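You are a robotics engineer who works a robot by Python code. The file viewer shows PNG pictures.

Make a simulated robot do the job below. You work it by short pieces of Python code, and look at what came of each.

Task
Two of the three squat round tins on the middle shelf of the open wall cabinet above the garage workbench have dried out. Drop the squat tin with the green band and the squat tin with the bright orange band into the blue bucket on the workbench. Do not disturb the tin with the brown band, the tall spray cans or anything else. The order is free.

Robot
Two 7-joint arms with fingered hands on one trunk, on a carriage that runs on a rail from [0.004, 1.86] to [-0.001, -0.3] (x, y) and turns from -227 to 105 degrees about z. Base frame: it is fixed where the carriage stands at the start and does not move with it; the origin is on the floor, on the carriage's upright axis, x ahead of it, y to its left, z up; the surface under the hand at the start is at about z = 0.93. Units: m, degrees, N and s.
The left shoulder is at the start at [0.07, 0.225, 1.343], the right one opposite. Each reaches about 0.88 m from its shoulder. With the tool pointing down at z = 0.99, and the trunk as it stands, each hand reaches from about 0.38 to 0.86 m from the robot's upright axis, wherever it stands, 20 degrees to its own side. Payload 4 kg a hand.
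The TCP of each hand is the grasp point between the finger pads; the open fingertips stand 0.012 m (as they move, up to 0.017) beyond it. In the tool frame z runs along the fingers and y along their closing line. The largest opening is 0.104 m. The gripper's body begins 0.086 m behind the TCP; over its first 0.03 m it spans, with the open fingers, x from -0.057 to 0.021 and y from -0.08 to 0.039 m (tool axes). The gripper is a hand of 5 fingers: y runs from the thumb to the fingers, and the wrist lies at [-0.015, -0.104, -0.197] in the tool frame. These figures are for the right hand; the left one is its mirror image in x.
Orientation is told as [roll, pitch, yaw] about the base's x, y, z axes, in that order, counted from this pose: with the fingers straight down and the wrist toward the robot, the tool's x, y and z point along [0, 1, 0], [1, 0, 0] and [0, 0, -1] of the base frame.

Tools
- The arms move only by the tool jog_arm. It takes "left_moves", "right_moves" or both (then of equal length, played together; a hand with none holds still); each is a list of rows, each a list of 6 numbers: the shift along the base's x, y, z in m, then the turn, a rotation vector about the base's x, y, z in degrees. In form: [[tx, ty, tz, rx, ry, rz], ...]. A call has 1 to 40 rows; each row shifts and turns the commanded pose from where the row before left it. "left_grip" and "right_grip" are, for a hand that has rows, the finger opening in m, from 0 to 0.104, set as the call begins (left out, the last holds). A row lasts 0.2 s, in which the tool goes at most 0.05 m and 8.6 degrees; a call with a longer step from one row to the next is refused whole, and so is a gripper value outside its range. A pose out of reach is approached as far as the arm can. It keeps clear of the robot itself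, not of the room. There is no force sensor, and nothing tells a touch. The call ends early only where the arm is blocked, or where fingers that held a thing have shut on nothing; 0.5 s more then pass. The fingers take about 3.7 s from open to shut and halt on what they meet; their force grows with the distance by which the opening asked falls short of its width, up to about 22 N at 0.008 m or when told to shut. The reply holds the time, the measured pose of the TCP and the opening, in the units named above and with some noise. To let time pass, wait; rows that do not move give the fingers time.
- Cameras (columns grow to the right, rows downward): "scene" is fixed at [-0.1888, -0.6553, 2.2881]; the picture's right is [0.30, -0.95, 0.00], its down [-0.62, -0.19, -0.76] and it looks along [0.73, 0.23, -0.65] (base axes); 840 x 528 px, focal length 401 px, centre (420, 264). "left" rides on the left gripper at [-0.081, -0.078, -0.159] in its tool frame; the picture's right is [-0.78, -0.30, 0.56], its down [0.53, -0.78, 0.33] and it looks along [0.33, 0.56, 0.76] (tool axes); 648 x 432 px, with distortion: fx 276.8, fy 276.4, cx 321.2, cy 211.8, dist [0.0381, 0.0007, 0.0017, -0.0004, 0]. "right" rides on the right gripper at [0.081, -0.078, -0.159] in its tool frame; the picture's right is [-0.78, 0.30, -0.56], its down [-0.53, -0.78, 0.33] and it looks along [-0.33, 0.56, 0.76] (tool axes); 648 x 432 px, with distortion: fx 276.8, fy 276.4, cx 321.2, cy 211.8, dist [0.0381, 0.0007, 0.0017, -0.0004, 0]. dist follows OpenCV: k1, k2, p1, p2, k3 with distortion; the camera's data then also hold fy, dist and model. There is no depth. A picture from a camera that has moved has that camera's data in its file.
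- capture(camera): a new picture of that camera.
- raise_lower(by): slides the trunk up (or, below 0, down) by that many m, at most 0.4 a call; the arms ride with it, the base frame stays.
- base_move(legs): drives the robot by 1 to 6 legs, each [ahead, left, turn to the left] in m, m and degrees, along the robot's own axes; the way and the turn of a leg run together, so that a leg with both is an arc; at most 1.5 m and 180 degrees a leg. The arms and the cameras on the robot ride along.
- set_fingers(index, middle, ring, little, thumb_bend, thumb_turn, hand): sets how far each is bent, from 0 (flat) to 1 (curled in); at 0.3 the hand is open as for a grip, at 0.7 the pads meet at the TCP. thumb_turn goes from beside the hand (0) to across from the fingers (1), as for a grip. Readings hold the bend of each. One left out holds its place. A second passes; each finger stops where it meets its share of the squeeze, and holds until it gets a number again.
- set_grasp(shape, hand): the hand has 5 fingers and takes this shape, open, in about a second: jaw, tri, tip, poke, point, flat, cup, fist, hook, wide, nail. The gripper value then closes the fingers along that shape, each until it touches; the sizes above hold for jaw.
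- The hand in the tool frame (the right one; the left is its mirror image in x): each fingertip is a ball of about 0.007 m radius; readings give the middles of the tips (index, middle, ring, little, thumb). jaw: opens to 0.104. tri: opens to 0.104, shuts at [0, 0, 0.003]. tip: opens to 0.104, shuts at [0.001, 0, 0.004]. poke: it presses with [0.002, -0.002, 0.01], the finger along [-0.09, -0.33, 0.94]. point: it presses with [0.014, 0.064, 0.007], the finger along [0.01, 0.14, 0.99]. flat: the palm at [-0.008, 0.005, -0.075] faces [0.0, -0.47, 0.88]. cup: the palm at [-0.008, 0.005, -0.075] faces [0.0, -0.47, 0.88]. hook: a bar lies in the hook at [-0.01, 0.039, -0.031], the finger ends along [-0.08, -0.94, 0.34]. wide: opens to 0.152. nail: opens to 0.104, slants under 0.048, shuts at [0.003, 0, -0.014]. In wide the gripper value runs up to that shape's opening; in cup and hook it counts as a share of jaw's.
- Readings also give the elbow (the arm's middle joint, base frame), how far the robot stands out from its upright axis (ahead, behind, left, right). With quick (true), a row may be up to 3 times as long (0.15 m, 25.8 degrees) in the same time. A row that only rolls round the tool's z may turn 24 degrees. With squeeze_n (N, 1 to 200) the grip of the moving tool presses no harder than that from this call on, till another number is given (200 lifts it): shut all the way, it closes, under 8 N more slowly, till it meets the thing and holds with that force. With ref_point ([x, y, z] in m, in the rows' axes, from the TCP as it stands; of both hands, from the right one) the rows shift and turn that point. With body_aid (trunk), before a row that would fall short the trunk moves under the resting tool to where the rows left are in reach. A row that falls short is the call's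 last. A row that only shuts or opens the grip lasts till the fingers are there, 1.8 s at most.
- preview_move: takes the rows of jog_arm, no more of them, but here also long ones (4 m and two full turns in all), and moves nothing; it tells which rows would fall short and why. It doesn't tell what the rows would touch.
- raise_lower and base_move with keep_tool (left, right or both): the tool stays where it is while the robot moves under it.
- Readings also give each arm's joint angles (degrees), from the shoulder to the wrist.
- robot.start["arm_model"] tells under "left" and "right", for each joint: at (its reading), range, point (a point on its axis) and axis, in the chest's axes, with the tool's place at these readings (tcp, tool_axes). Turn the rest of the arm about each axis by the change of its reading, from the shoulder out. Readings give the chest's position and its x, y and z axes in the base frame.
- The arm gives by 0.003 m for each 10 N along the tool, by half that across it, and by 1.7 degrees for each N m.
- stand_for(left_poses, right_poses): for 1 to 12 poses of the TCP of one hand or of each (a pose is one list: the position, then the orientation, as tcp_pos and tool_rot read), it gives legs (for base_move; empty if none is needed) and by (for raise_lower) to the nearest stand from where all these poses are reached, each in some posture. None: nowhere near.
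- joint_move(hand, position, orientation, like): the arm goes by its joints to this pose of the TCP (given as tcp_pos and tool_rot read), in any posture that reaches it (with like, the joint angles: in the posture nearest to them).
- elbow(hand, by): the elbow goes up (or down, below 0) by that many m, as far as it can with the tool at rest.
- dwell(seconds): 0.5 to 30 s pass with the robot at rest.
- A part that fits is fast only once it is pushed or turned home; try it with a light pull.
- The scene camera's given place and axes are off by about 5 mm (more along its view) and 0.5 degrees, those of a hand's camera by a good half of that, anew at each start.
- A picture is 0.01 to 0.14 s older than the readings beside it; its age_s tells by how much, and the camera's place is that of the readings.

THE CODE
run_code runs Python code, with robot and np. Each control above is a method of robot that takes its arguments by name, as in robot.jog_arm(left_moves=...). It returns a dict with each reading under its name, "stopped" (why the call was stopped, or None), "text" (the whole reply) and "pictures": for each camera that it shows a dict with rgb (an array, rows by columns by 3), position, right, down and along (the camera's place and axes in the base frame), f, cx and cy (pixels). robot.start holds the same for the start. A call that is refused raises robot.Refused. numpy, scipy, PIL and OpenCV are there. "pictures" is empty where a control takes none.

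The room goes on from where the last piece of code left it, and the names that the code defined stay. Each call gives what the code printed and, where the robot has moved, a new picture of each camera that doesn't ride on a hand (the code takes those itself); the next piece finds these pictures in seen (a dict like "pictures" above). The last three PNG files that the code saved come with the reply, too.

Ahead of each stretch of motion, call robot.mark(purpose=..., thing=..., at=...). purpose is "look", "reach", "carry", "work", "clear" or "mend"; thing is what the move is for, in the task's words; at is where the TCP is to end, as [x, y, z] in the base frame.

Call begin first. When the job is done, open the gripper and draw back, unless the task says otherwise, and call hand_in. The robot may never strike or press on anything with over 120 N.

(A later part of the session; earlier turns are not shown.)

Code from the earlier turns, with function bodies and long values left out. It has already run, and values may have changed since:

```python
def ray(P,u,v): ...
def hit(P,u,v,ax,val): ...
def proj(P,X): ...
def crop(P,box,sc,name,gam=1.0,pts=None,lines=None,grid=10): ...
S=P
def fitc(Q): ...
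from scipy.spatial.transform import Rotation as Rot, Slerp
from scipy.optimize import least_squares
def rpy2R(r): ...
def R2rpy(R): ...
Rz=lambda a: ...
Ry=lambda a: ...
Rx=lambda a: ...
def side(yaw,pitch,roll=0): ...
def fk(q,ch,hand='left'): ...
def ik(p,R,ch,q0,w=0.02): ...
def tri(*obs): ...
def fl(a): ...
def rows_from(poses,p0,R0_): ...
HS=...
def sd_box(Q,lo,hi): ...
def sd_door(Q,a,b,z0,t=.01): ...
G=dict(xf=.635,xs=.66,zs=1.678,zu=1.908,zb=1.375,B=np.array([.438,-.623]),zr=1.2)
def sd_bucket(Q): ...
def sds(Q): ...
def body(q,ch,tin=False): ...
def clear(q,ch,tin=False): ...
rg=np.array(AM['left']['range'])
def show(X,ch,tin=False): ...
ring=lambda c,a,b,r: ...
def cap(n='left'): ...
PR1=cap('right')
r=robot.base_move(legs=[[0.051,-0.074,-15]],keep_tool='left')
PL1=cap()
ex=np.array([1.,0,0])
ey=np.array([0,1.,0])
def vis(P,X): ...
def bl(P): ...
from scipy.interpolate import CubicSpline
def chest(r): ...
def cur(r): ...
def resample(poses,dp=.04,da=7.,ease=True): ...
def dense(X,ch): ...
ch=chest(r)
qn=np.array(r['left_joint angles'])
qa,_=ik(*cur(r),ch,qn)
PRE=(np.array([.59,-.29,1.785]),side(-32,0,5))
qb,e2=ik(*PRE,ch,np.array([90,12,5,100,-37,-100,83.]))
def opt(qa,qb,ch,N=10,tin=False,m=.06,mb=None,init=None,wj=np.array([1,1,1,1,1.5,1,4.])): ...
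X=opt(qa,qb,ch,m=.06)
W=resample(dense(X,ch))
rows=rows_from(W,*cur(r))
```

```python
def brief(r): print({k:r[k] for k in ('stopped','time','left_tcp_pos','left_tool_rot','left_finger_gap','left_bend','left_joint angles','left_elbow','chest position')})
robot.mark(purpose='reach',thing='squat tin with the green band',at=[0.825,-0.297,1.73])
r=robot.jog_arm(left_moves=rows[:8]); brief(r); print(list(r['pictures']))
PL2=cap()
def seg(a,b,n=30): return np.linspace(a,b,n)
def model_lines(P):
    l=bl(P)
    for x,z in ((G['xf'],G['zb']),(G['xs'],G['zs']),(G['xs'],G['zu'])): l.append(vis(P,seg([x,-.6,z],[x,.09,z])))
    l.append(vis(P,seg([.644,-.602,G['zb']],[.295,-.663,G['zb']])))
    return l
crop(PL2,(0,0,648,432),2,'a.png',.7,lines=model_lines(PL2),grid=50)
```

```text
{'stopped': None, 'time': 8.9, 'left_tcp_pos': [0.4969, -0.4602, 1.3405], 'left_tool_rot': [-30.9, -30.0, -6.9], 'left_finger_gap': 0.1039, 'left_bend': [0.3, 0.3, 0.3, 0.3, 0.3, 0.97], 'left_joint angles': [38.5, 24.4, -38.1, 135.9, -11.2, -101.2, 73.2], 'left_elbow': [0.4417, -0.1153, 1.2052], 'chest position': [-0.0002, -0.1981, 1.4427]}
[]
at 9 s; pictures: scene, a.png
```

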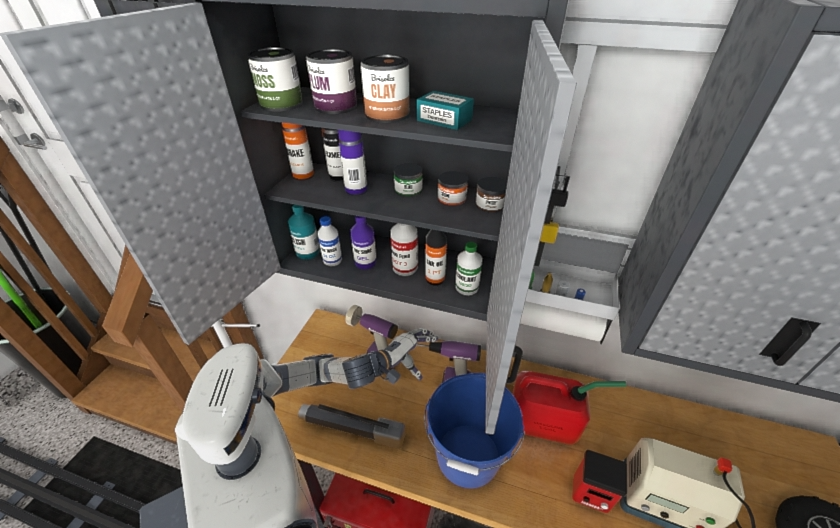

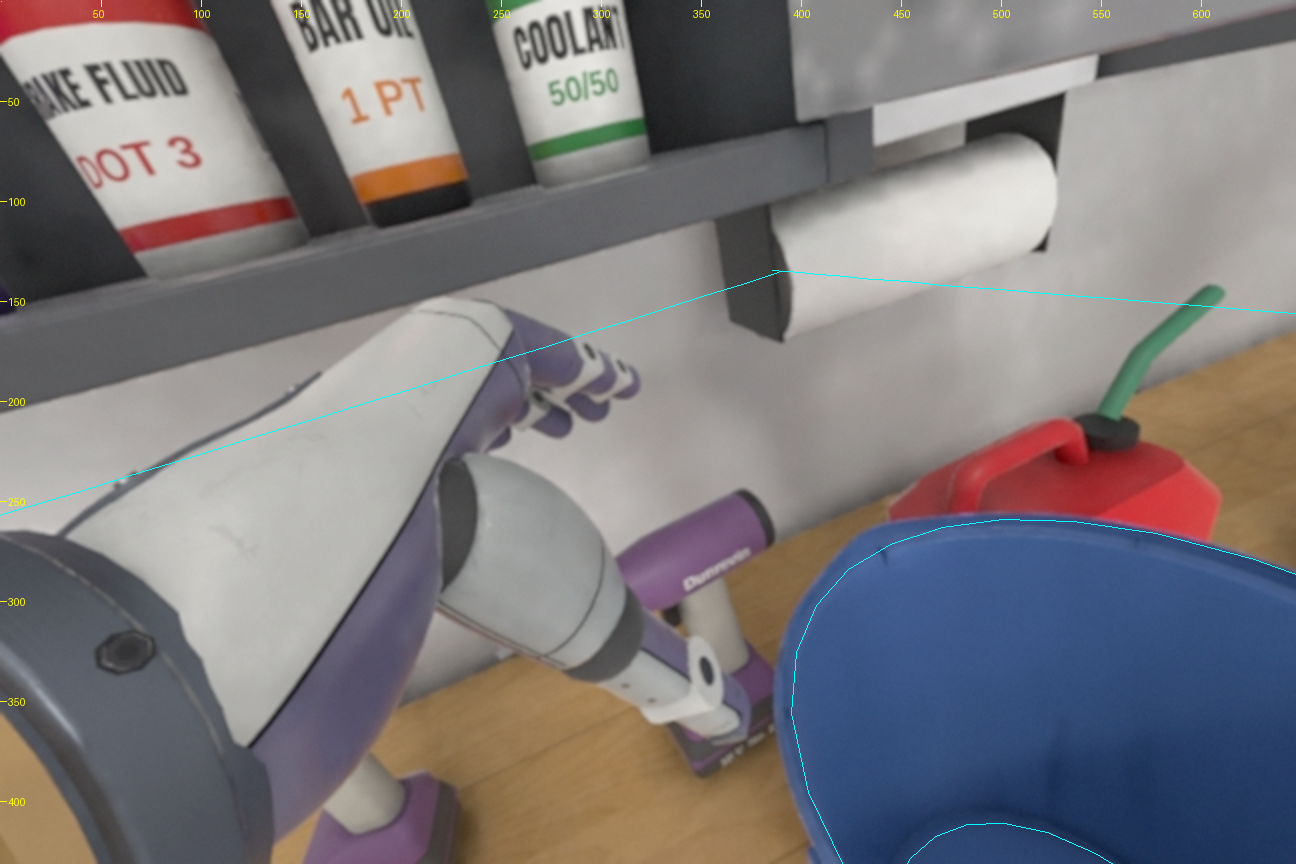

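```python
def plane(P,a,b):
    o,d1=ray(P,*a); _,d2=ray(P,*b); n=np.cross(d1,d2); n/=np.linalg.norm(n); return n,n@o
def onplane(P,uv,pl):
    o,d=ray(P,*uv); return o+d*(pl[1]-pl[0]@o)/(pl[0]@d)
pl=plane(S,(276,272),(486,320)); print('bottom lower edge',[onplane(PL2,uv,pl) for uv in [(0,206),(200,152),(413,92),(436,84)]])
pl=plane(S,(281,267),(486,312.5)); print('bottom upper edge',[onplane(PL2,uv,pl) for uv in [(0,157),(200,111),(410,61)]])
pl=plane(S,(486.3,315),(485,433)); print('door lower inner',[onplane(PL2,uv,pl) for uv in [(398,60),(547,27),(646,5)]])
print('DOT3',tri((S,400.5,264),(PL2,92,77)),'1PT',tri((S,438.5,273),(PL2,206,47)))
crop(S,(380,230,520,330),8,'a.png',.7)
```

```text
bottom lower edge [array([ 0.606 , -0.2583,  1.4196]), array([ 0.6056, -0.3994,  1.4199]), array([ 0.6061, -0.6162,  1.4191]), array([ 0.6049, -0.6432,  1.4205])]
bottom upper edge [array([ 0.604 , -0.2788,  1.4512]), array([ 0.6044, -0.4123,  1.451 ]), array([ 0.6079, -0.6161,  1.4477])]
door lower inner [array([ 0.6066, -0.602 ,  1.4514]), array([ 0.4856, -0.623 ,  1.4501]), array([ 0.4473, -0.6297,  1.4492])]
DOT3 (array([ 0.682 , -0.3258,  1.4972]), [0.0058, 0.0058]) 1PT (array([ 0.6727, -0.439 ,  1.501 ]), [0.0032, 0.0032])
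at 9 s; pictures: a.png
```

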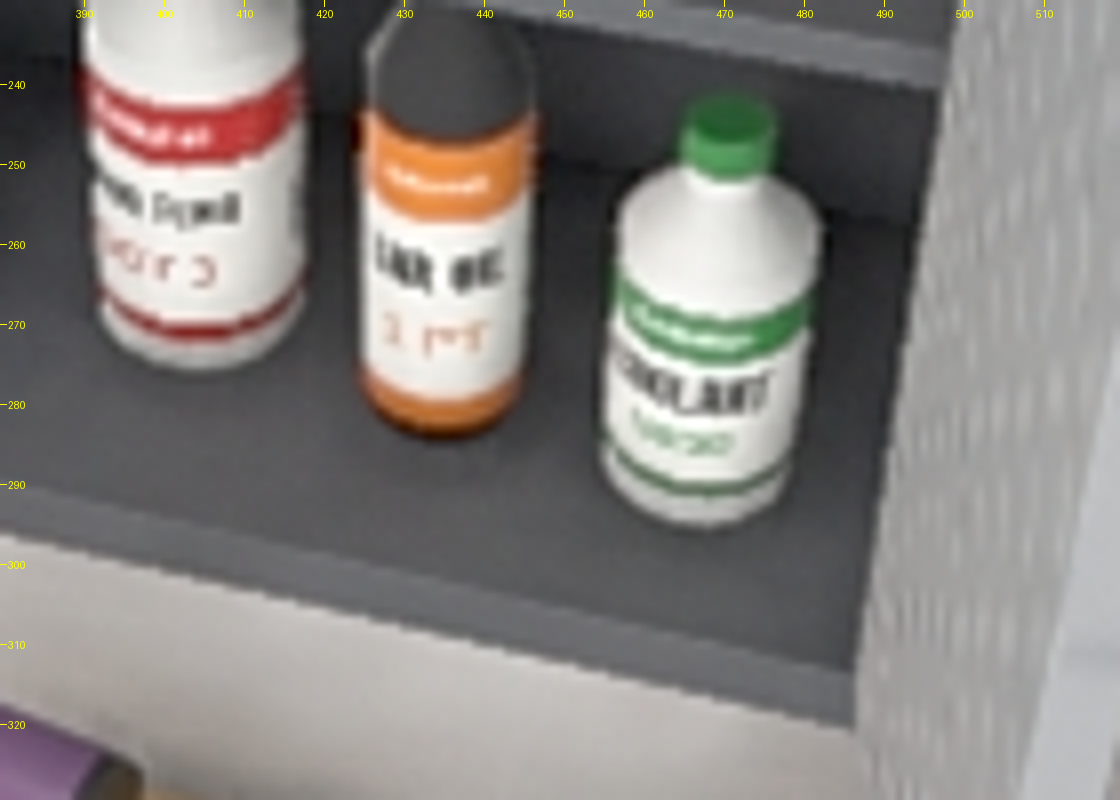

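```python
print('rdoor end',hit(S,485,433,2,1.45),'ldoor end',hit(S,188,344,2,1.45))
yl=hit(S,280,267,0,.605)[1]; print(yl,[hit(S,*uv,1,yl) for uv in [(241,110),(242,116),(266,194),(272,8)]])
G.update(xf=.605,xs=.635,zs=1.699,zu=1.923,zb=1.42)
def sds(Q):
    return dict(bottom=sd_box(Q,[G['xf'],-.645,G['zb']],[.9,.1,G['zb']+.03]),low=sd_box(Q,[G['xs'],-.63,G['zb']],[.9,.12,G['zs']]),up=sd_box(Q,[G['xs'],-.63,G['zu']],[.9,.12,2.2]),
      rdoor=sd_door(Q,(.607,-.611),(.255,-.672),1.448),ldoor=sd_door(Q,(.605,.075),(.26,.135),1.448),bucket=sd_bucket(Q),
      bench=sd_box(Q,[.28,-.45,0],[.9,.18,1.02]),drills=sd_box(Q,[.65,-.65,.9],[.8,0.02,1.18]),
      head=np.linalg.norm(Q-(ch[0]+ch[1]@[.05,0,.25]),axis=1)-.11)
ch=chest(r); qa,_=ik(*cur(r),ch,np.array(r['left_joint angles']))
PRE=(np.array([.575,-.30,1.80]),side(-33,-1,5))
qb,e2=ik(*PRE,ch,np.array([90,12,-5,100,-37,-100,83.]))
X=opt(qa,qb,ch,N=8,m=.05); show(X,ch)
W=resample(dense(X,ch)); rows=rows_from(W,*cur(r)); print(len(rows)); print(robot.preview_move(left_moves=rows)['text'])
```

```text
rdoor end [ 0.2566 -0.6625  1.45  ] ldoor end [0.262 0.122 1.45 ]
0.06441885084462284 [array([0.6314, 0.0644, 1.9376]), array([0.6289, 0.0644, 1.9237]), array([0.6352, 0.0644, 1.6989]), array([0.8441, 0.0644, 2.1235])]
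[  38.   24.  -38.  136.  -11. -101.   73.] [ 0.497 -0.46   1.341] ypr [-57.  48.  48.] el [ 0.44 -0.12  1.21] [('bottom', 0.052), ('low', 0.079)]
[  43.   19.  -39.  136.  -17. -101.   74.] [ 0.479 -0.481  1.4  ] ypr [-59.  39.  46.] el [ 0.44 -0.16  1.22] [('bottom', 0.049), ('low', 0.079)]
[  48.   15.  -38.  136.  -21. -101.   75.] [ 0.476 -0.485  1.461] ypr [-59.  30.  44.] el [ 0.44 -0.19  1.23] [('bottom', 0.062), ('low', 0.084)]
[  53.   12.  -35.  135.  -25. -100.   76.] [ 0.482 -0.478  1.522] ypr [-57.  21.  41.] el [ 0.45 -0.22  1.25] [('low', 0.08), ('bottom', 0.101)]
[ 58.  10. -32. 133. -29. -99.  77.] [ 0.492 -0.462  1.581] ypr [-55.  13.  38.] el [ 0.45 -0.24  1.28] [('low', 0.072), ('rdoor', 0.13)]
[ 63.   8. -28. 131. -32. -98.  78.] [ 0.506 -0.44   1.638] ypr [-52.   6.  35.] el [ 0.46 -0.26  1.31] [('low', 0.062), ('bottom', 0.126)]
[ 69.   6. -24. 127. -35. -98.  79.] [ 0.521 -0.413  1.691] ypr [-48.  -0.  30.] el [ 0.46 -0.27  1.34] [('low', 0.05), ('bottom', 0.105)]
[ 75.   5. -20. 122. -38. -98.  79.] [ 0.54  -0.38   1.737] ypr [-43.  -4.  23.] el [ 0.46 -0.28  1.37] [('low', 0.05), ('bottom', 0.088)]
[  82.    4.  -15.  117.  -41. -101.   81.] [ 0.561 -0.343  1.773] ypr [-38.  -5.  15.] el [ 0.47 -0.29  1.42] [('low', 0.054), ('bottom', 0.078)]
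[  92.    5.  -13.  109.  -43. -110.   82.] [ 0.575 -0.3    1.8  ] ypr [-33.  -1.   5.] el [ 0.47 -0.28  1.47] [('low', 0.064), ('bottom', 0.076)]
15
every row is in reach
left fingertips at the last pose, as now bent (base frame): [[0.608, -0.254, 1.813], [0.61, -0.252, 1.796], [0.608, -0.248, 1.779], [0.592, -0.239, 1.763], [0.544, -0.351, 1.797]]
at 9 s; pictures: scene
```

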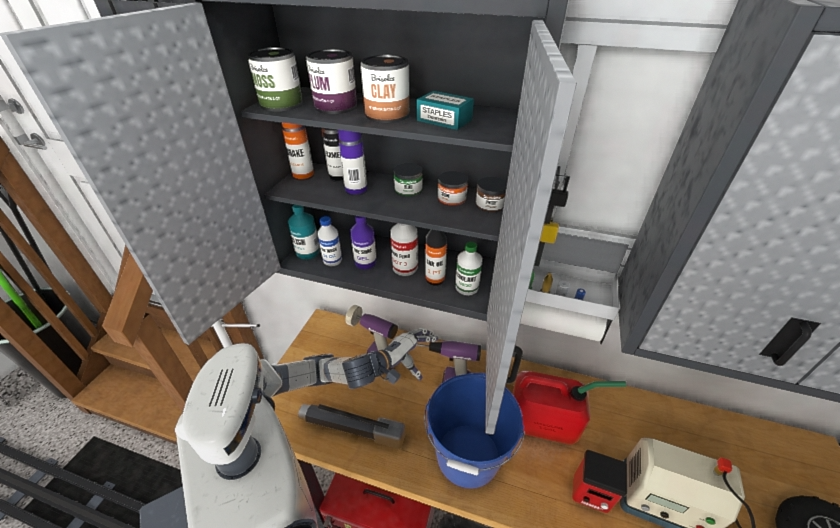

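```python
PRE=(np.array([.578,-.305,1.79]),side(-33,0,5))
qb,e2=ik(*PRE,ch,np.array([90,12,-5,100,-37,-100,83.]))
X=opt(qa,qb,ch,N=8,m=.05,init=X[1:-1]); print(min(min(clear(q,ch).values()) for q in X))
W=resample(dense(X,ch)); rows=rows_from(W,*cur(r)); t=robot.preview_move(left_moves=rows)['text']; print(t)
if t.startswith('every'):
    robot.mark(purpose='reach',thing='squat tin with the green band',at=[0.79,-0.31,1.75])
    r=robot.jog_arm(left_moves=rows); brief(r)
    PL3=cap(); crop(PL3,(0,0,648,432),2,'a.png',.7,lines=model_lines(PL3),grid=50)
```

```text
0.04895644297217045
every row is in reach
left fingertips at the last pose, as now bent (base frame): [[0.611, -0.259, 1.803], [0.613, -0.257, 1.786], [0.611, -0.253, 1.769], [0.594, -0.244, 1.754], [0.547, -0.356, 1.786]]
{'stopped': None, 'time': 12.4, 'left_tcp_pos': [0.5771, -0.3067, 1.7959], 'left_tool_rot': [-90.1, -5.0, 57.2], 'left_finger_gap': 0.1039, 'left_bend': [0.3, 0.3, 0.3, 0.3, 0.3, 0.97], 'left_joint angles': [92.3, 7.6, -15.5, 108.3, -40.5, -112.2, 84.9], 'left_elbow': [0.4765, -0.2704, 1.4755], 'chest position': [-0.0001, -0.1981, 1.4418]}
at 12 s; pictures: scene, a.png
```

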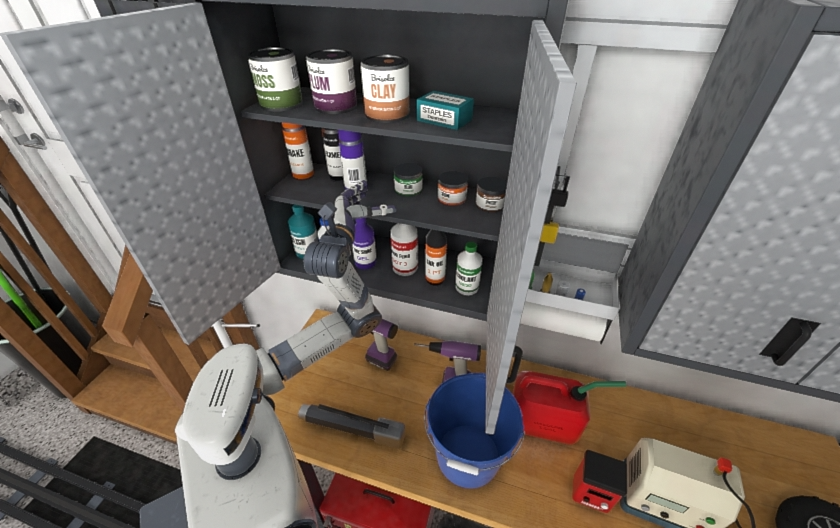

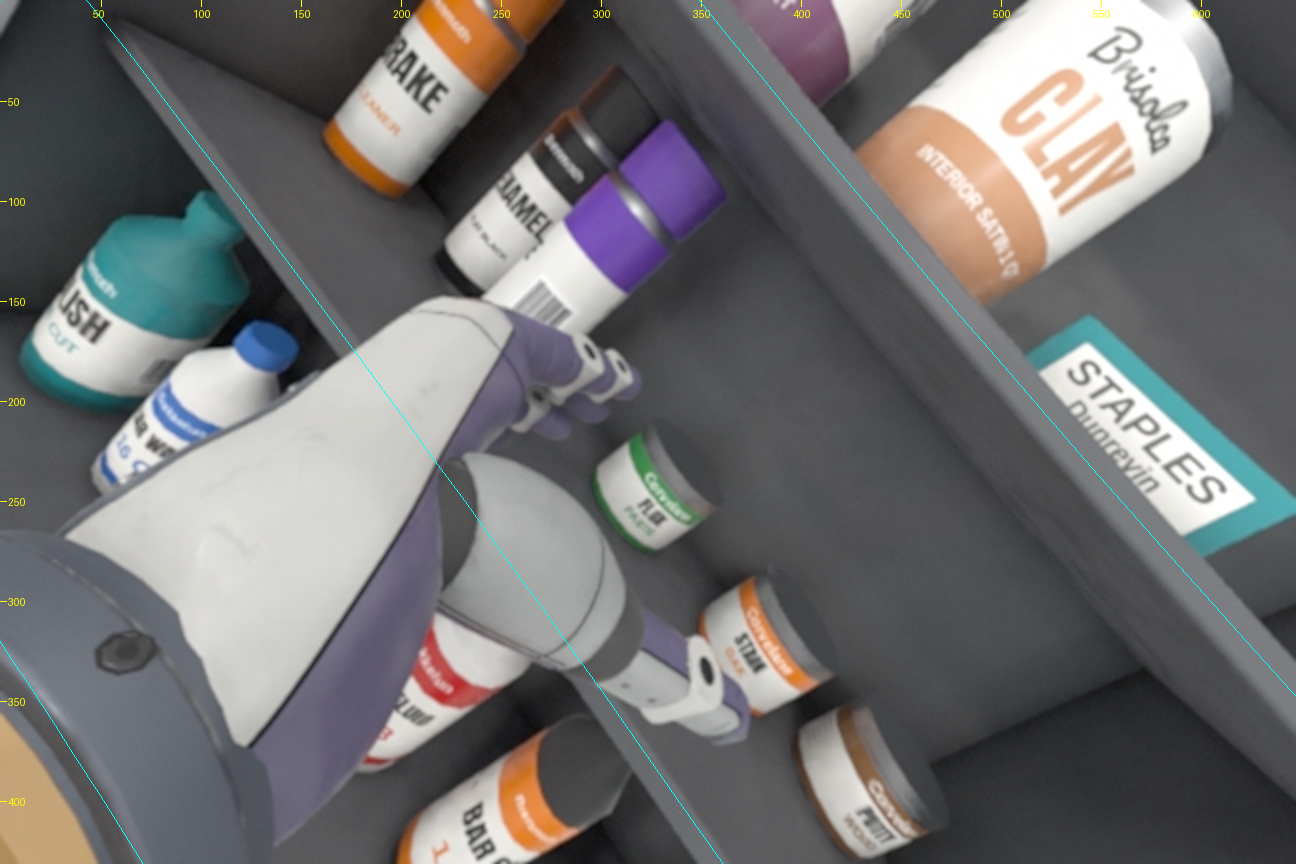

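```python
S3=seen['scene']
pl=plane(S,(370,136.5),(511,151)); print('upper lower edge',[onplane(PL3,uv,pl) for uv in [(330,3),(450,165),(570,322),(645,395)]])
pl=plane(S,(370,129.8),(511,144.5)); print('upper top edge',[onplane(PL3,uv,pl) for uv in [(365,7),(492,151),(600,277)]])
crop(PL3,(280,195,490,432),5,'a.png',.6,grid=20)
p,R_=cur(r); tips=np.array(r['left_fingertips'])@R_.T+p
crop(S3,(310,120,510,250),7,'b.png',.7,pts=list(proj(S3,tips))+list(proj(S3,PL3['position'])))
crop(PL3,(240,140,400,400),4,'c.png',.7,pts=proj(PL3,tips),grid=20)
print(PL3['position'],p+R_@[-.081,-.078,-.159])
```

```text
upper lower edge [array([ 0.6301, -0.1465,  1.9099]), array([ 0.6486, -0.3067,  1.9061]), array([ 0.6695, -0.4708,  1.9013]), array([ 0.6617, -0.5345,  1.9065])]
upper top edge [array([ 0.6302, -0.1694,  1.927 ]), array([ 0.6298, -0.3151,  1.9304]), array([ 0.6354, -0.4296,  1.9305])]
[ 0.3957 -0.2902  1.8679] [ 0.3974 -0.2917  1.8695]
at 12 s; pictures: a.png, b.png, c.png
```

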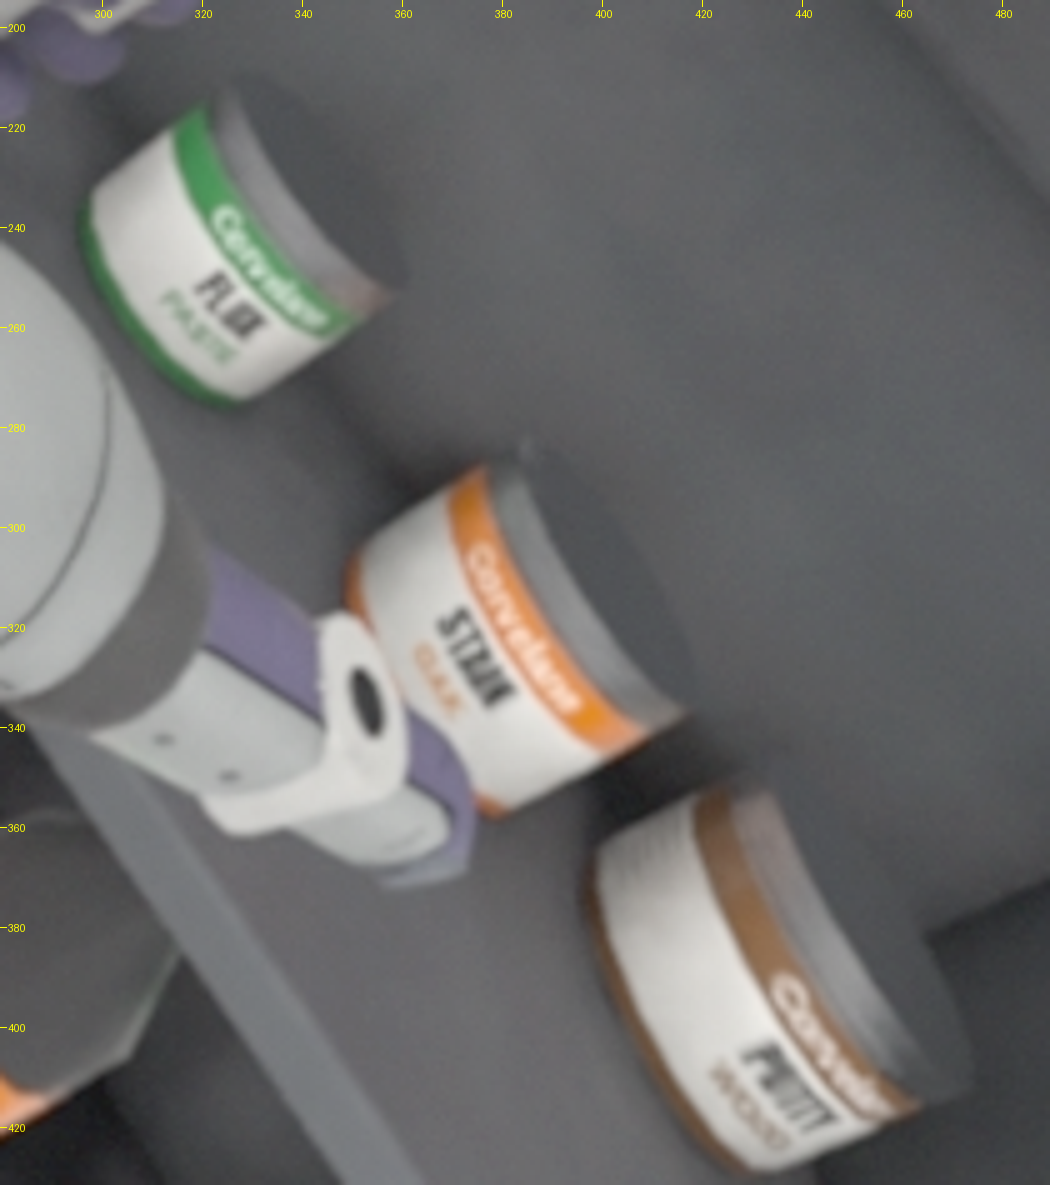

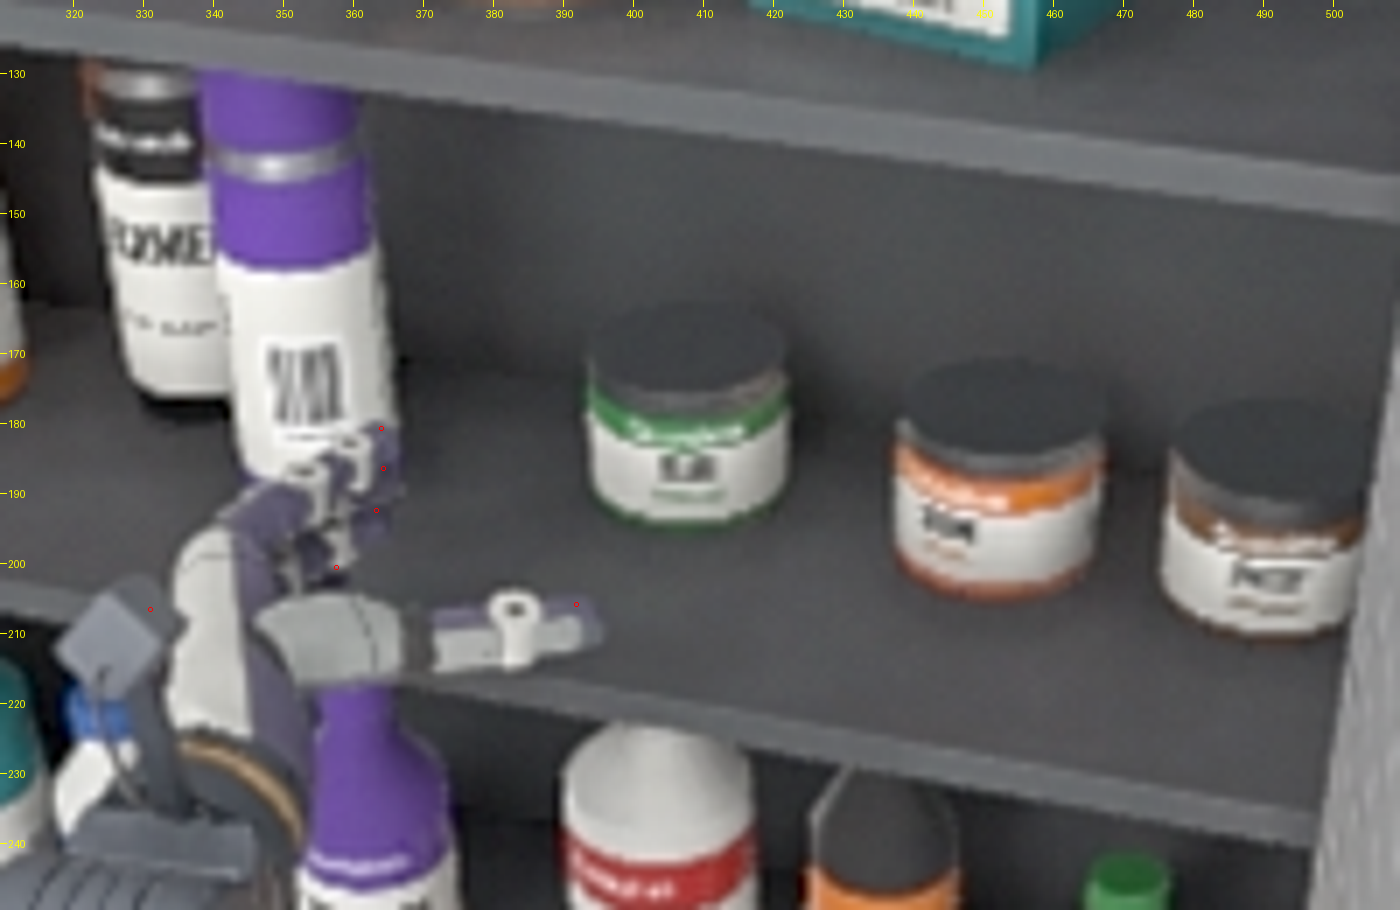

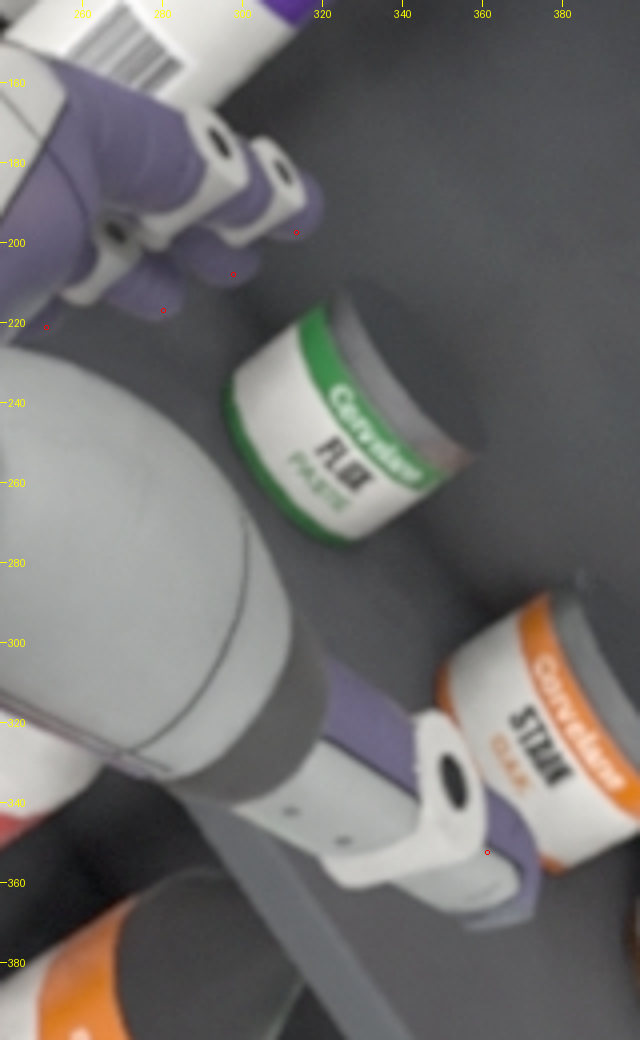

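```python
def cS(P): P=dict(P); P['cy']=P['cy']+1.9; P['cx']=P['cx']+.3; return P
def cL(P): P=dict(P); P['cy']=P['cy']-2; P['cx']=P['cx']-.6; P['position']=P['position']+.0022*P['down']+.0004*P['right']; return P
Sc=cS(S3); Lc=cL(PL3)
for n,a,b in [('flux',(407.7,186.4),(326,255.7)),('stain',(444.7,194.6),(374.5,326)),('putty',(490.5,201.8),(437.5,412.5)),('barcode',(353,174.3),(271,155)),('staples corner',(457,128.7),(601,277))]:
    print(n,tri((S3,*a),(PL3,*b)),tri((Sc,*a),(Lc,*b)))
# silhouettes
sil={'green':(((393.4,179),(422.5,179)),((305,226.5),(338,267.5))),'orange':(((437.1,190),(466.7,190)),((360,298),(391,351))),'brown':(((475.8,195),),((409,358),(448,423.5))),'purple':(((341.5,165),(364.3,165)),((262,131),(305,157)))}
T={}
for n,(a,b) in sil.items():
    obs=[(ray(Sc,*uv),sg) for uv,sg in zip(a,(-1,1))]+[(ray(Lc,*uv),sg) for uv,sg in zip(b,(-1,1))]
    def f(x):
        out=[]
        for (o,d),sg in obs:
            d=d[:2]/np.linalg.norm(d[:2]); v=x[:2]-o[:2]; out.append(d[0]*v[1]-d[1]*v[0]-sg*x[2])
        return out
    z=least_squares(f,[.8,-.3,.04]); T[n]=z.x; print(n,z.x,z.fun)
def oncyl(P,uv,c):
    o,d=ray(P,*uv); v=o[:2]-c[:2]; A=d[:2]@d[:2]; B=v@d[:2]; t=(-B-np.sqrt(B*B-A*(v@v-c[2]**2)))/A; return o+d*t
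print('green bottom',oncyl(Sc,(407.5,195.5),T['green']),oncyl(Lc,(304.5,260),T['green']),'top',oncyl(Sc,(407.5,175.3),T['green']),oncyl(Lc,(337.5,235),T['green']))
print('orange bottom',oncyl(Sc,(451,205.3),T['orange']),'top',oncyl(Sc,(452,184.3),T['orange']),oncyl(Lc,(396,314),T['orange']))
print('brown bottom',oncyl(Sc,(490,211.5),T['brown']),oncyl(Lc,(406.5,403),T['brown']))
crop(PL3,(290,0,648,420),3,'a.png',.6,grid=20)
```

```text
flux (array([ 0.7695, -0.3164,  1.72  ]), [0.0042, 0.0042]) (array([ 0.7644, -0.3188,  1.7242]), [0.0004, 0.0004])
stain (array([ 0.7574, -0.4293,  1.7198]), [0.0038, 0.0038]) (array([ 0.7524, -0.4301,  1.7239]), [0.0004, 0.0004])
putty (array([ 0.7538, -0.5575,  1.7209]), [0.0025, 0.0025]) (array([ 0.75  , -0.557 ,  1.7244]), [0.0014, 0.0014])
barcode (array([ 0.6982, -0.1818,  1.7707]), [0.0046, 0.0046]) (array([ 0.7152, -0.1763,  1.765 ]), [0.0008, 0.0008])
staples corner (array([ 0.6859, -0.4644,  1.9392]), [0.007, 0.007]) (array([ 0.6863, -0.4656,  1.9403]), [0.0033, 0.0033])
green [ 0.8041 -0.3062  0.0415] [-0.0009  0.0007  0.0009 -0.0007]
orange [ 0.7891 -0.4414  0.0407] [-0.0008  0.0006  0.0007 -0.0006]
brown [ 0.7871 -0.5516  0.0408] [-0.  0.  0.]
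purple [ 0.7386 -0.1681  0.0307] [-0.0006  0.0003  0.0006 -0.0003]
green bottom [ 0.7642 -0.3175  1.6951] [ 0.7626 -0.3056  1.6942] top [ 0.7646 -0.3188  1.7592] [ 0.7626 -0.3053  1.7564]
orange bottom [ 0.7493 -0.4501  1.6957] top [ 0.7492 -0.4495  1.7609] [ 0.7499 -0.4303  1.7582]
brown bottom [ 0.7469 -0.5592  1.6978] [ 0.7509 -0.5325  1.6956]
at 12 s; pictures: a.png
```

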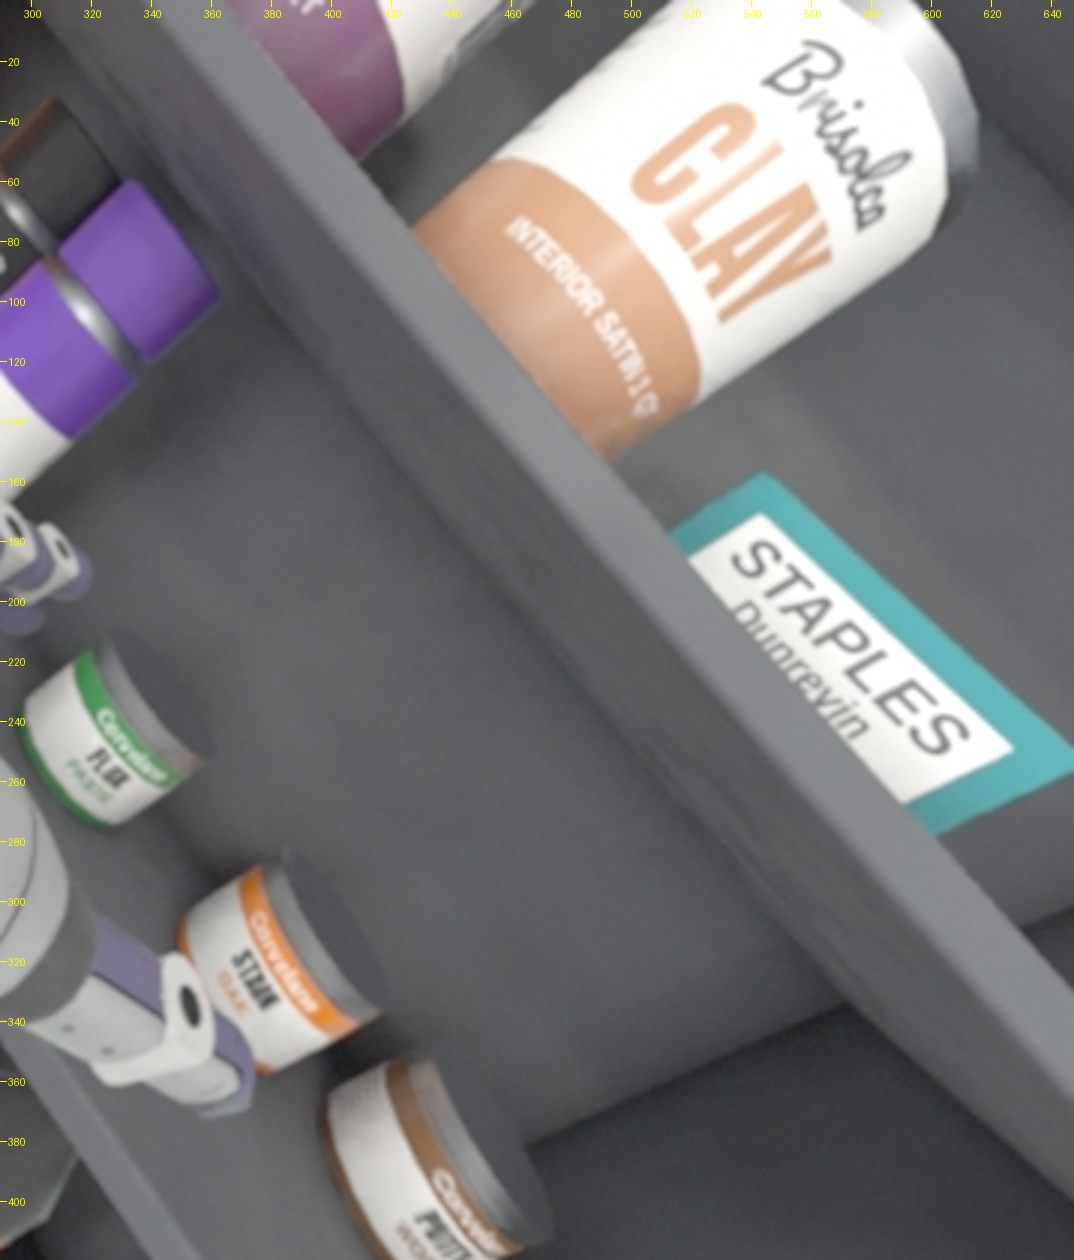

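```python
pl=plane(Sc,(370,136.5),(511,151)); print('upper lower edge',[onplane(Lc,uv,pl) for uv in [(328,0),(430,124),(560,266),(647,359)]])
print('mid front',hit(Sc,370,213.5,2,1.696),hit(Sc,497,235.5,2,1.696),hit(Lc,364,430,2,1.696),'back',hit(Sc,378,172,2,1.696),hit(Sc,472,186,2,1.696),'back corner',hit(Lc,466,381,1,-.616),hit(Lc,570,334,1,-.616))
G.update(zs=1.696,zu=1.918)
CY={'purple':(*T['purple'],1.88),'green':(*T['green'],1.759),'orange':(*T['orange'],1.759),'brown':(*T['brown'],1.759)}
HT=np.array([[-.006,.059,.003,.008],[.011,.059,.004,.008],[.028,.06,0,.008],[.043,.057,-.019,.008],[0,-.06,.002,.008],
 [-.009,.064,-.02,.01],[.03,.064,-.022,.01],[.046,.06,-.04,.01],[-.011,.06,-.04,.012],[.017,.06,-.04,.012],[-.008,.04,-.065,.016],[.017,.04,-.065,.016],[.042,.036,-.07,.016],
 [0,-.056,-.028,.012],[0,-.04,-.06,.018],[0,0,-.09,.022],[.035,0,-.09,.022],[.015,-.04,-.115,.04],[.015,-.075,-.16,.045],[.015,-.104,-.197,.05],[-.085,-.085,-.168,.022]])
def hclear(p,R_):
    Q=HT[:,:3]@R_.T+p; d=sds(Q); d['back']=.855-Q[:,0]
    for n,c in CY.items():
        a=np.linalg.norm(Q[:,:2]-c[:2],axis=1)-c[2]; b=np.maximum(Q[:,2]-c[3],1.69-Q[:,2]); d[n]=np.hypot(np.maximum(a,0),np.maximum(b,0))+np.minimum(np.maximum(a,b),0)
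    return {k:float((v-HT[:,3]).min()) for k,v in d.items()}
def showW(W,r):
    q=np.array(r['left_joint angles']); ch=chest(r)
    for p,R_ in W:
        q,e=ik(p,R_,ch,q); c=hclear(p,R_); k=sorted(c,key=c.get)[:4]; Q,rr,*_=body(q,ch); n=len(HS); a=min((v[n:]-rr[n:]).min() for v in sds(Q).values())
        print(p.round(3),q.round(0),round(e,2),[(x,round(c[x],3)) for x in k],'arm',round(a,3))
    return q
def spl(way,n=80):
    P_=np.array([w[0] for w in way]); t=np.r_[0,np.cumsum(np.linalg.norm(np.diff(P_,axis=0),axis=1))]
    from scipy.interpolate import PchipInterpolator as PC
    Rr=way[0][1]; V=np.array([Rot.from_matrix(w[1]@Rr.T).as_rotvec() for w in way]); tt=np.linspace(0,t[-1],n)
    return [(p,Rot.from_rotvec(v).as_matrix()@Rr) for p,v in zip(PC(t,P_)(tt),PC(t,V)(tt))]
A=lambda *a:np.array(a,float)
way=[cur(r),(A(.66,-.312,1.778),side(-22,9,5)),(A(.735,-.309,1.755),side(-15,18,5))]
W=resample(spl(way),dp=.03,da=5); rows=rows_from(W,*cur(r))
W2=resample([way[-1],(A(.803,-.306,1.743),side(-15,20,5))],dp=.015)
showW(W+W2,r); print(robot.preview_move(left_moves=rows_from(W+W2,*cur(r)))['text'])
```

```text
upper lower edge [array([ 0.6396, -0.1412,  1.9103]), array([ 0.6441, -0.2738,  1.9117]), array([ 0.6426, -0.4181,  1.9162]), array([ 0.6425, -0.499 ,  1.9183])]
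mid front [ 0.6431 -0.252   1.696 ] [ 0.6454 -0.5947  1.696 ] [ 0.6417 -0.4632  1.696 ] back [ 0.8713 -0.1829  1.696 ] [ 0.8725 -0.4836  1.696 ] back corner [ 0.8609 -0.616   1.7494] [ 0.8604 -0.616   1.9122]
[ 0.59  -0.308  1.794] [  92.    8.  -16.  106.  -41. -112.   85.] 0.0 [('low', 0.06), ('up', 0.103), ('purple', 0.107), ('green', 0.14)] arm 0.066
[ 0.616 -0.31   1.788] [  92.    9.  -16.  101.  -43. -111.   87.] 0.0 [('low', 0.049), ('purple', 0.09), ('up', 0.102), ('green', 0.117)] arm 0.063
[ 0.643 -0.312  1.782] [  93.   10.  -17.   95.  -44. -110.   88.] 0.0 [('low', 0.041), ('purple', 0.074), ('green', 0.094), ('up', 0.103)] arm 0.061
[ 0.669 -0.312  1.776] [  93.   11.  -17.   90.  -45. -109.   89.] 0.0 [('low', 0.037), ('purple', 0.06), ('green', 0.072), ('up', 0.104)] arm 0.06
[ 0.696 -0.311  1.768] [  94.   11.  -16.   84.  -45. -107.   91.] 0.0 [('low', 0.031), ('purple', 0.045), ('green', 0.051), ('orange', 0.084)] arm 0.06
[ 0.722 -0.31   1.759] [  95.   11.  -16.   77.  -46. -106.   92.] 0.0 [('low', 0.025), ('green', 0.03), ('purple', 0.034), ('up', 0.059)] arm 0.061
[ 0.735 -0.309  1.755] [  95.   12.  -16.   74.  -46. -106.   93.] 0.0 [('low', 0.021), ('green', 0.022), ('purple', 0.03), ('up', 0.045)] arm 0.062
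[ 0.742 -0.309  1.754] [  95.   12.  -16.   73.  -46. -105.   94.] 0.0 [('green', 0.017), ('low', 0.02), ('purple', 0.029), ('up', 0.039)] arm 0.061
[ 0.755 -0.308  1.751] [  96.   12.  -15.   71.  -45. -103.   94.] 0.0 [('green', 0.01), ('low', 0.018), ('purple', 0.026), ('up', 0.03)] arm 0.06
[ 0.769 -0.308  1.749] [  96.   13.  -15.   68.  -44. -101.   95.] 0.0 [('green', 0.006), ('low', 0.015), ('up', 0.023), ('purple', 0.024)] arm 0.049
[ 0.783 -0.307  1.747] [ 96.  13. -14.  65. -44. -99.  96.] 0.0 [('green', 0.004), ('low', 0.013), ('up', 0.021), ('purple', 0.024)] arm 0.039
[ 0.796 -0.306  1.744] [ 97.  13. -14.  63. -44. -98.  97.] 0.0 [('green', 0.007), ('low', 0.011), ('up', 0.022), ('purple', 0.027)] arm 0.028
[ 0.803 -0.306  1.743] [ 97.  13. -14.  61. -43. -97.  98.] 0.0 [('green', 0.009), ('low', 0.01), ('back', 0.023), ('up', 0.023)] arm 0.023
every row is in reach
left fingertips at the last pose, as now bent (base frame): [[0.825, -0.251, 1.748], [0.821, -0.248, 1.732], [0.812, -0.243, 1.717], [0.789, -0.238, 1.71], [0.788, -0.362, 1.733]]
at 12 s; pictures: scene
```

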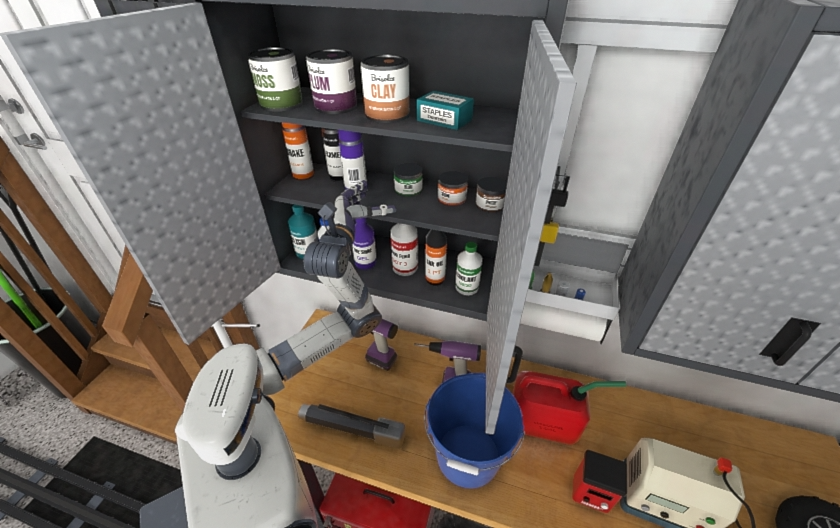

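```python
c_=robot.capture(camera='left'); print([k for k in c_], c_.get('left_tcp_pos'))
way=[cur(r),(A(.66,-.309,1.778),side(-23,9,5)),(A(.735,-.306,1.757),side(-17,17,5))]
W=resample(spl(way),dp=.03,da=5); rows=rows_from(W,*cur(r))
robot.mark(purpose='reach',thing='squat tin with the green band',at=[0.803,-0.306,1.743])
r=robot.jog_arm(left_moves=rows); brief(r)
PL4=cap(); S4=cap('scene')
def tinlines(P,names):
    return [vis(P,ring(A(*T[n][:2],z),ex,ey,T[n][2])) for n in names for z in (1.696,1.759)]
p,R_=cur(r); tips=np.array(r['left_fingertips'])@R_.T+p
crop(PL4,(0,0,648,432),2,'a.png',.6,lines=tinlines(cL(PL4),['green','orange','brown']),pts=proj(cL(PL4),tips),grid=50)
crop(S4,(310,120,510,270),6,'b.png',.7,lines=tinlines(cS(S4),['green','orange','brown']),pts=proj(cS(S4),tips))
```

```text
['stopped', 'text', 'taken', 'pictures'] None
{'stopped': None, 'time': 14.3, 'left_tcp_pos': [0.7344, -0.3042, 1.7549], 'left_tool_rot': [-72.9, -4.9, 71.3], 'left_finger_gap': 0.1039, 'left_bend': [0.3, 0.3, 0.3, 0.3, 0.3, 0.97], 'left_joint angles': [93.9, 12.1, -14.3, 77.4, -44.7, -104.5, 91.6], 'left_elbow': [0.4941, -0.2474, 1.4819], 'chest position': [-0.0002, -0.198, 1.4427]}
at 14 s; pictures: scene, a.png, b.png
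```

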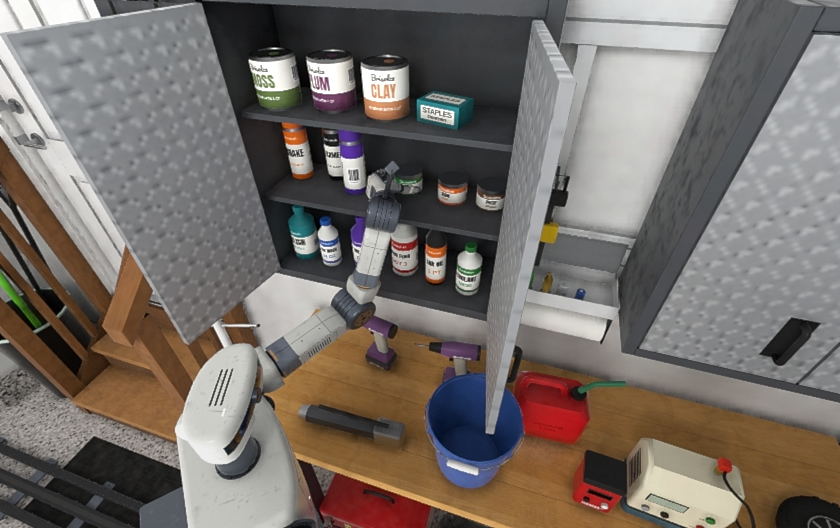

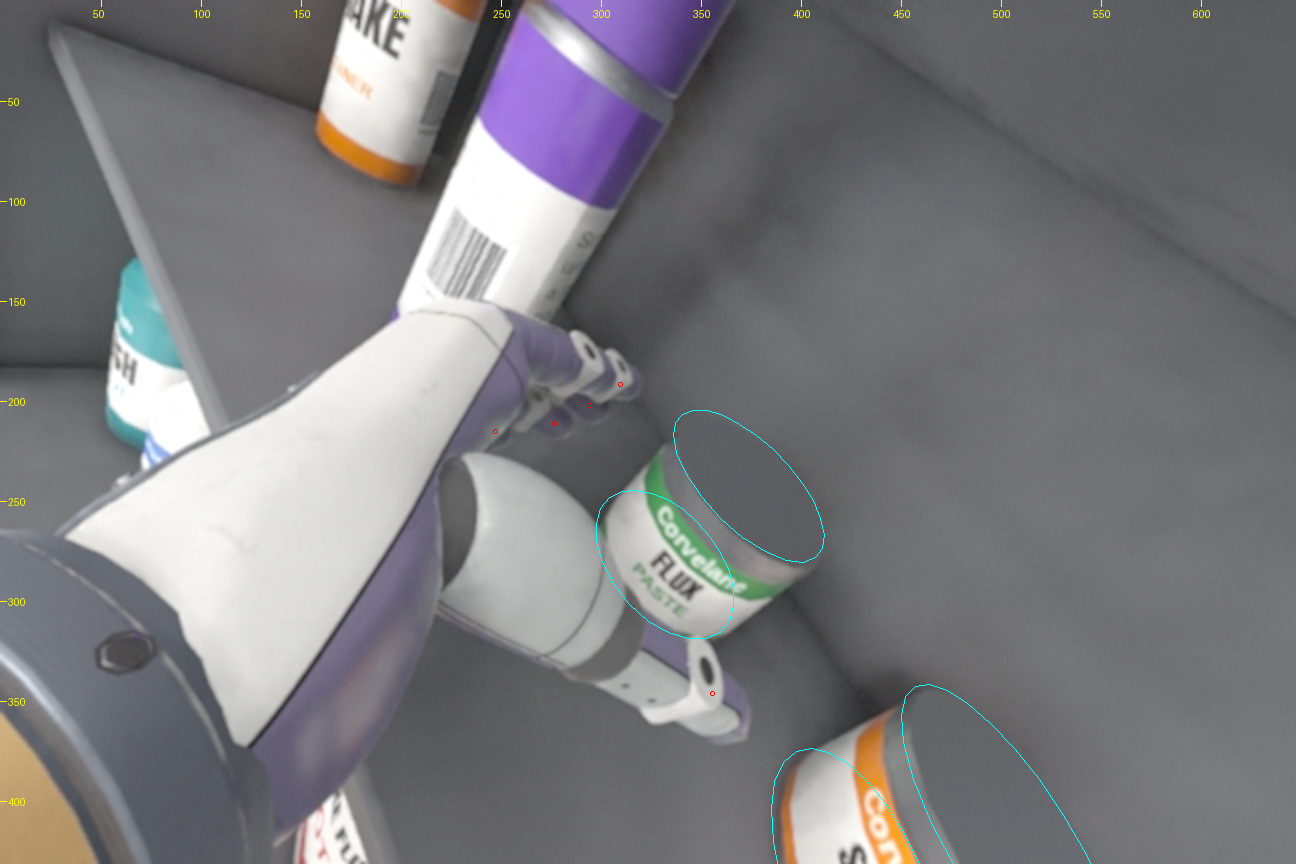

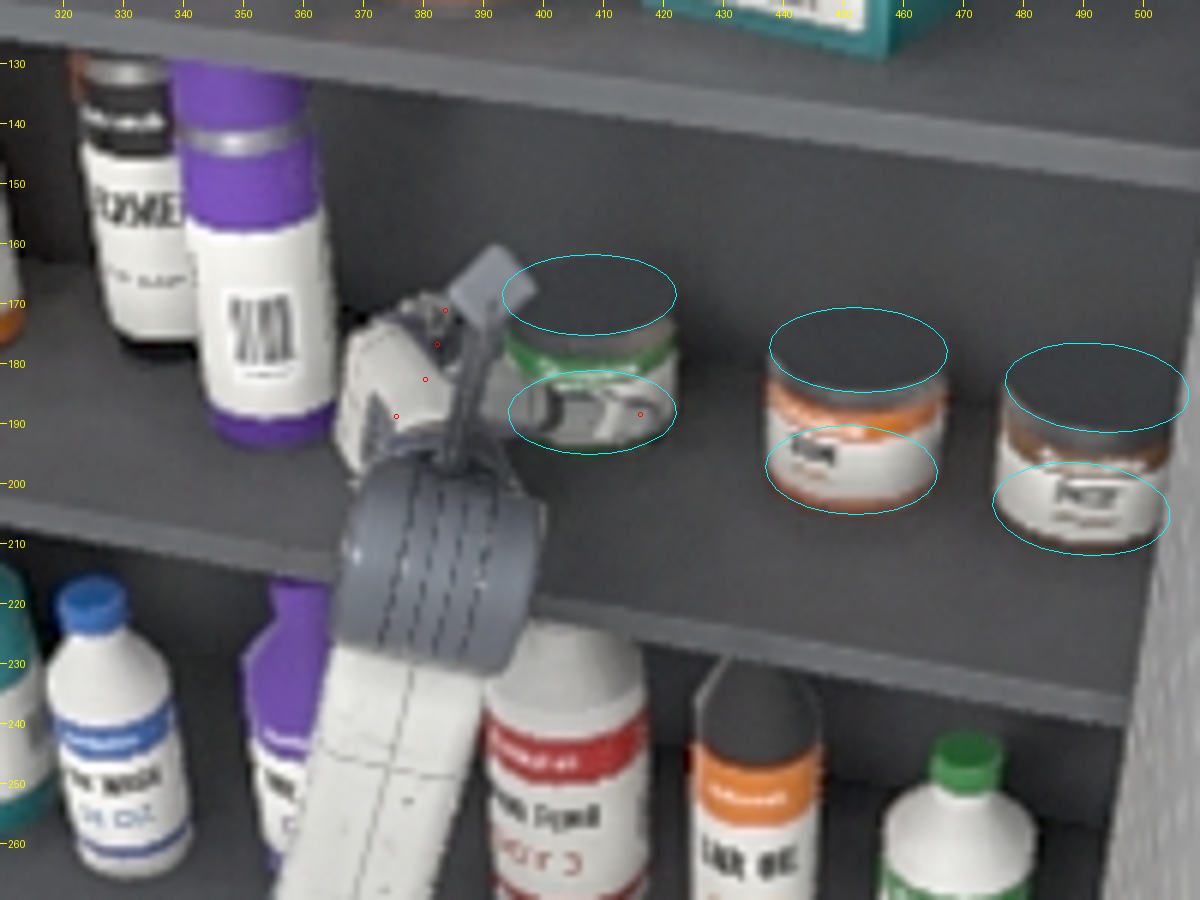

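```python
way=[cur(r),(A(.775,-.3065,1.747),side(-17,18.5,5)),(A(.803,-.308,1.742),side(-17,19,5))]
W=resample(spl(way),dp=.016); rows=rows_from(W,*cur(r))
robot.mark(purpose='reach',thing='squat tin with the green band',at=[0.803,-0.307,1.742])
r=robot.jog_arm(left_moves=rows); brief(r)
PL5=cap()
if r['stopped'] is None and np.linalg.norm(cur(r)[0]-way[-1][0])<.005:
    r=robot.jog_arm(left_moves=[[0,0,0,0,0,0]],left_grip=0.0); brief(r); print(r['left_fingertips'])
PL6=cap(); S6=cap('scene')
crop(PL5,(0,0,648,432),2,'a.png',.6,lines=tinlines(cL(PL5),['green','orange']),grid=50)
crop(PL6,(0,0,648,432),2,'c.png',.6,lines=tinlines(cL(PL6),['green','orange']),grid=50)
crop(S6,(310,120,510,270),6,'b.png',.7)
```

```text
{'stopped': None, 'time': 15.9, 'left_tcp_pos': [0.8024, -0.3091, 1.7404], 'left_tool_rot': [-71.1, -4.8, 71.3], 'left_finger_gap': 0.1039, 'left_bend': [0.3, 0.3, 0.3, 0.3, 0.3, 0.97], 'left_joint angles': [95.5, 13.2, -12.0, 64.0, -43.0, -95.3, 96.8], 'left_elbow': [0.4942, -0.2417, 1.4956], 'chest position': [0.0001, -0.1981, 1.4427]}
{'stopped': None, 'time': 17.7, 'left_tcp_pos': [0.8022, -0.3096, 1.7402], 'left_tool_rot': [-71.1, -4.8, 71.2], 'left_finger_gap': 0.0762, 'left_bend': [0.38, 0.4, 0.42, 0.43, 0.44, 0.99], 'left_joint angles': [95.4, 13.2, -12.0, 64.1, -42.9, -95.2, 96.9], 'left_elbow': [0.4942, -0.2417, 1.4956], 'chest position': [-0.0001, -0.1982, 1.4427]}
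[[-0.0054, 0.0474, 0.0039], [0.0105, 0.0459, 0.0036], [0.0278, 0.0445, -0.0007], [0.0432, 0.0446, -0.013], [-0.0009, -0.0416, 0.0033]]
at 18 s; pictures: scene, a.png, c.png, b.png
```

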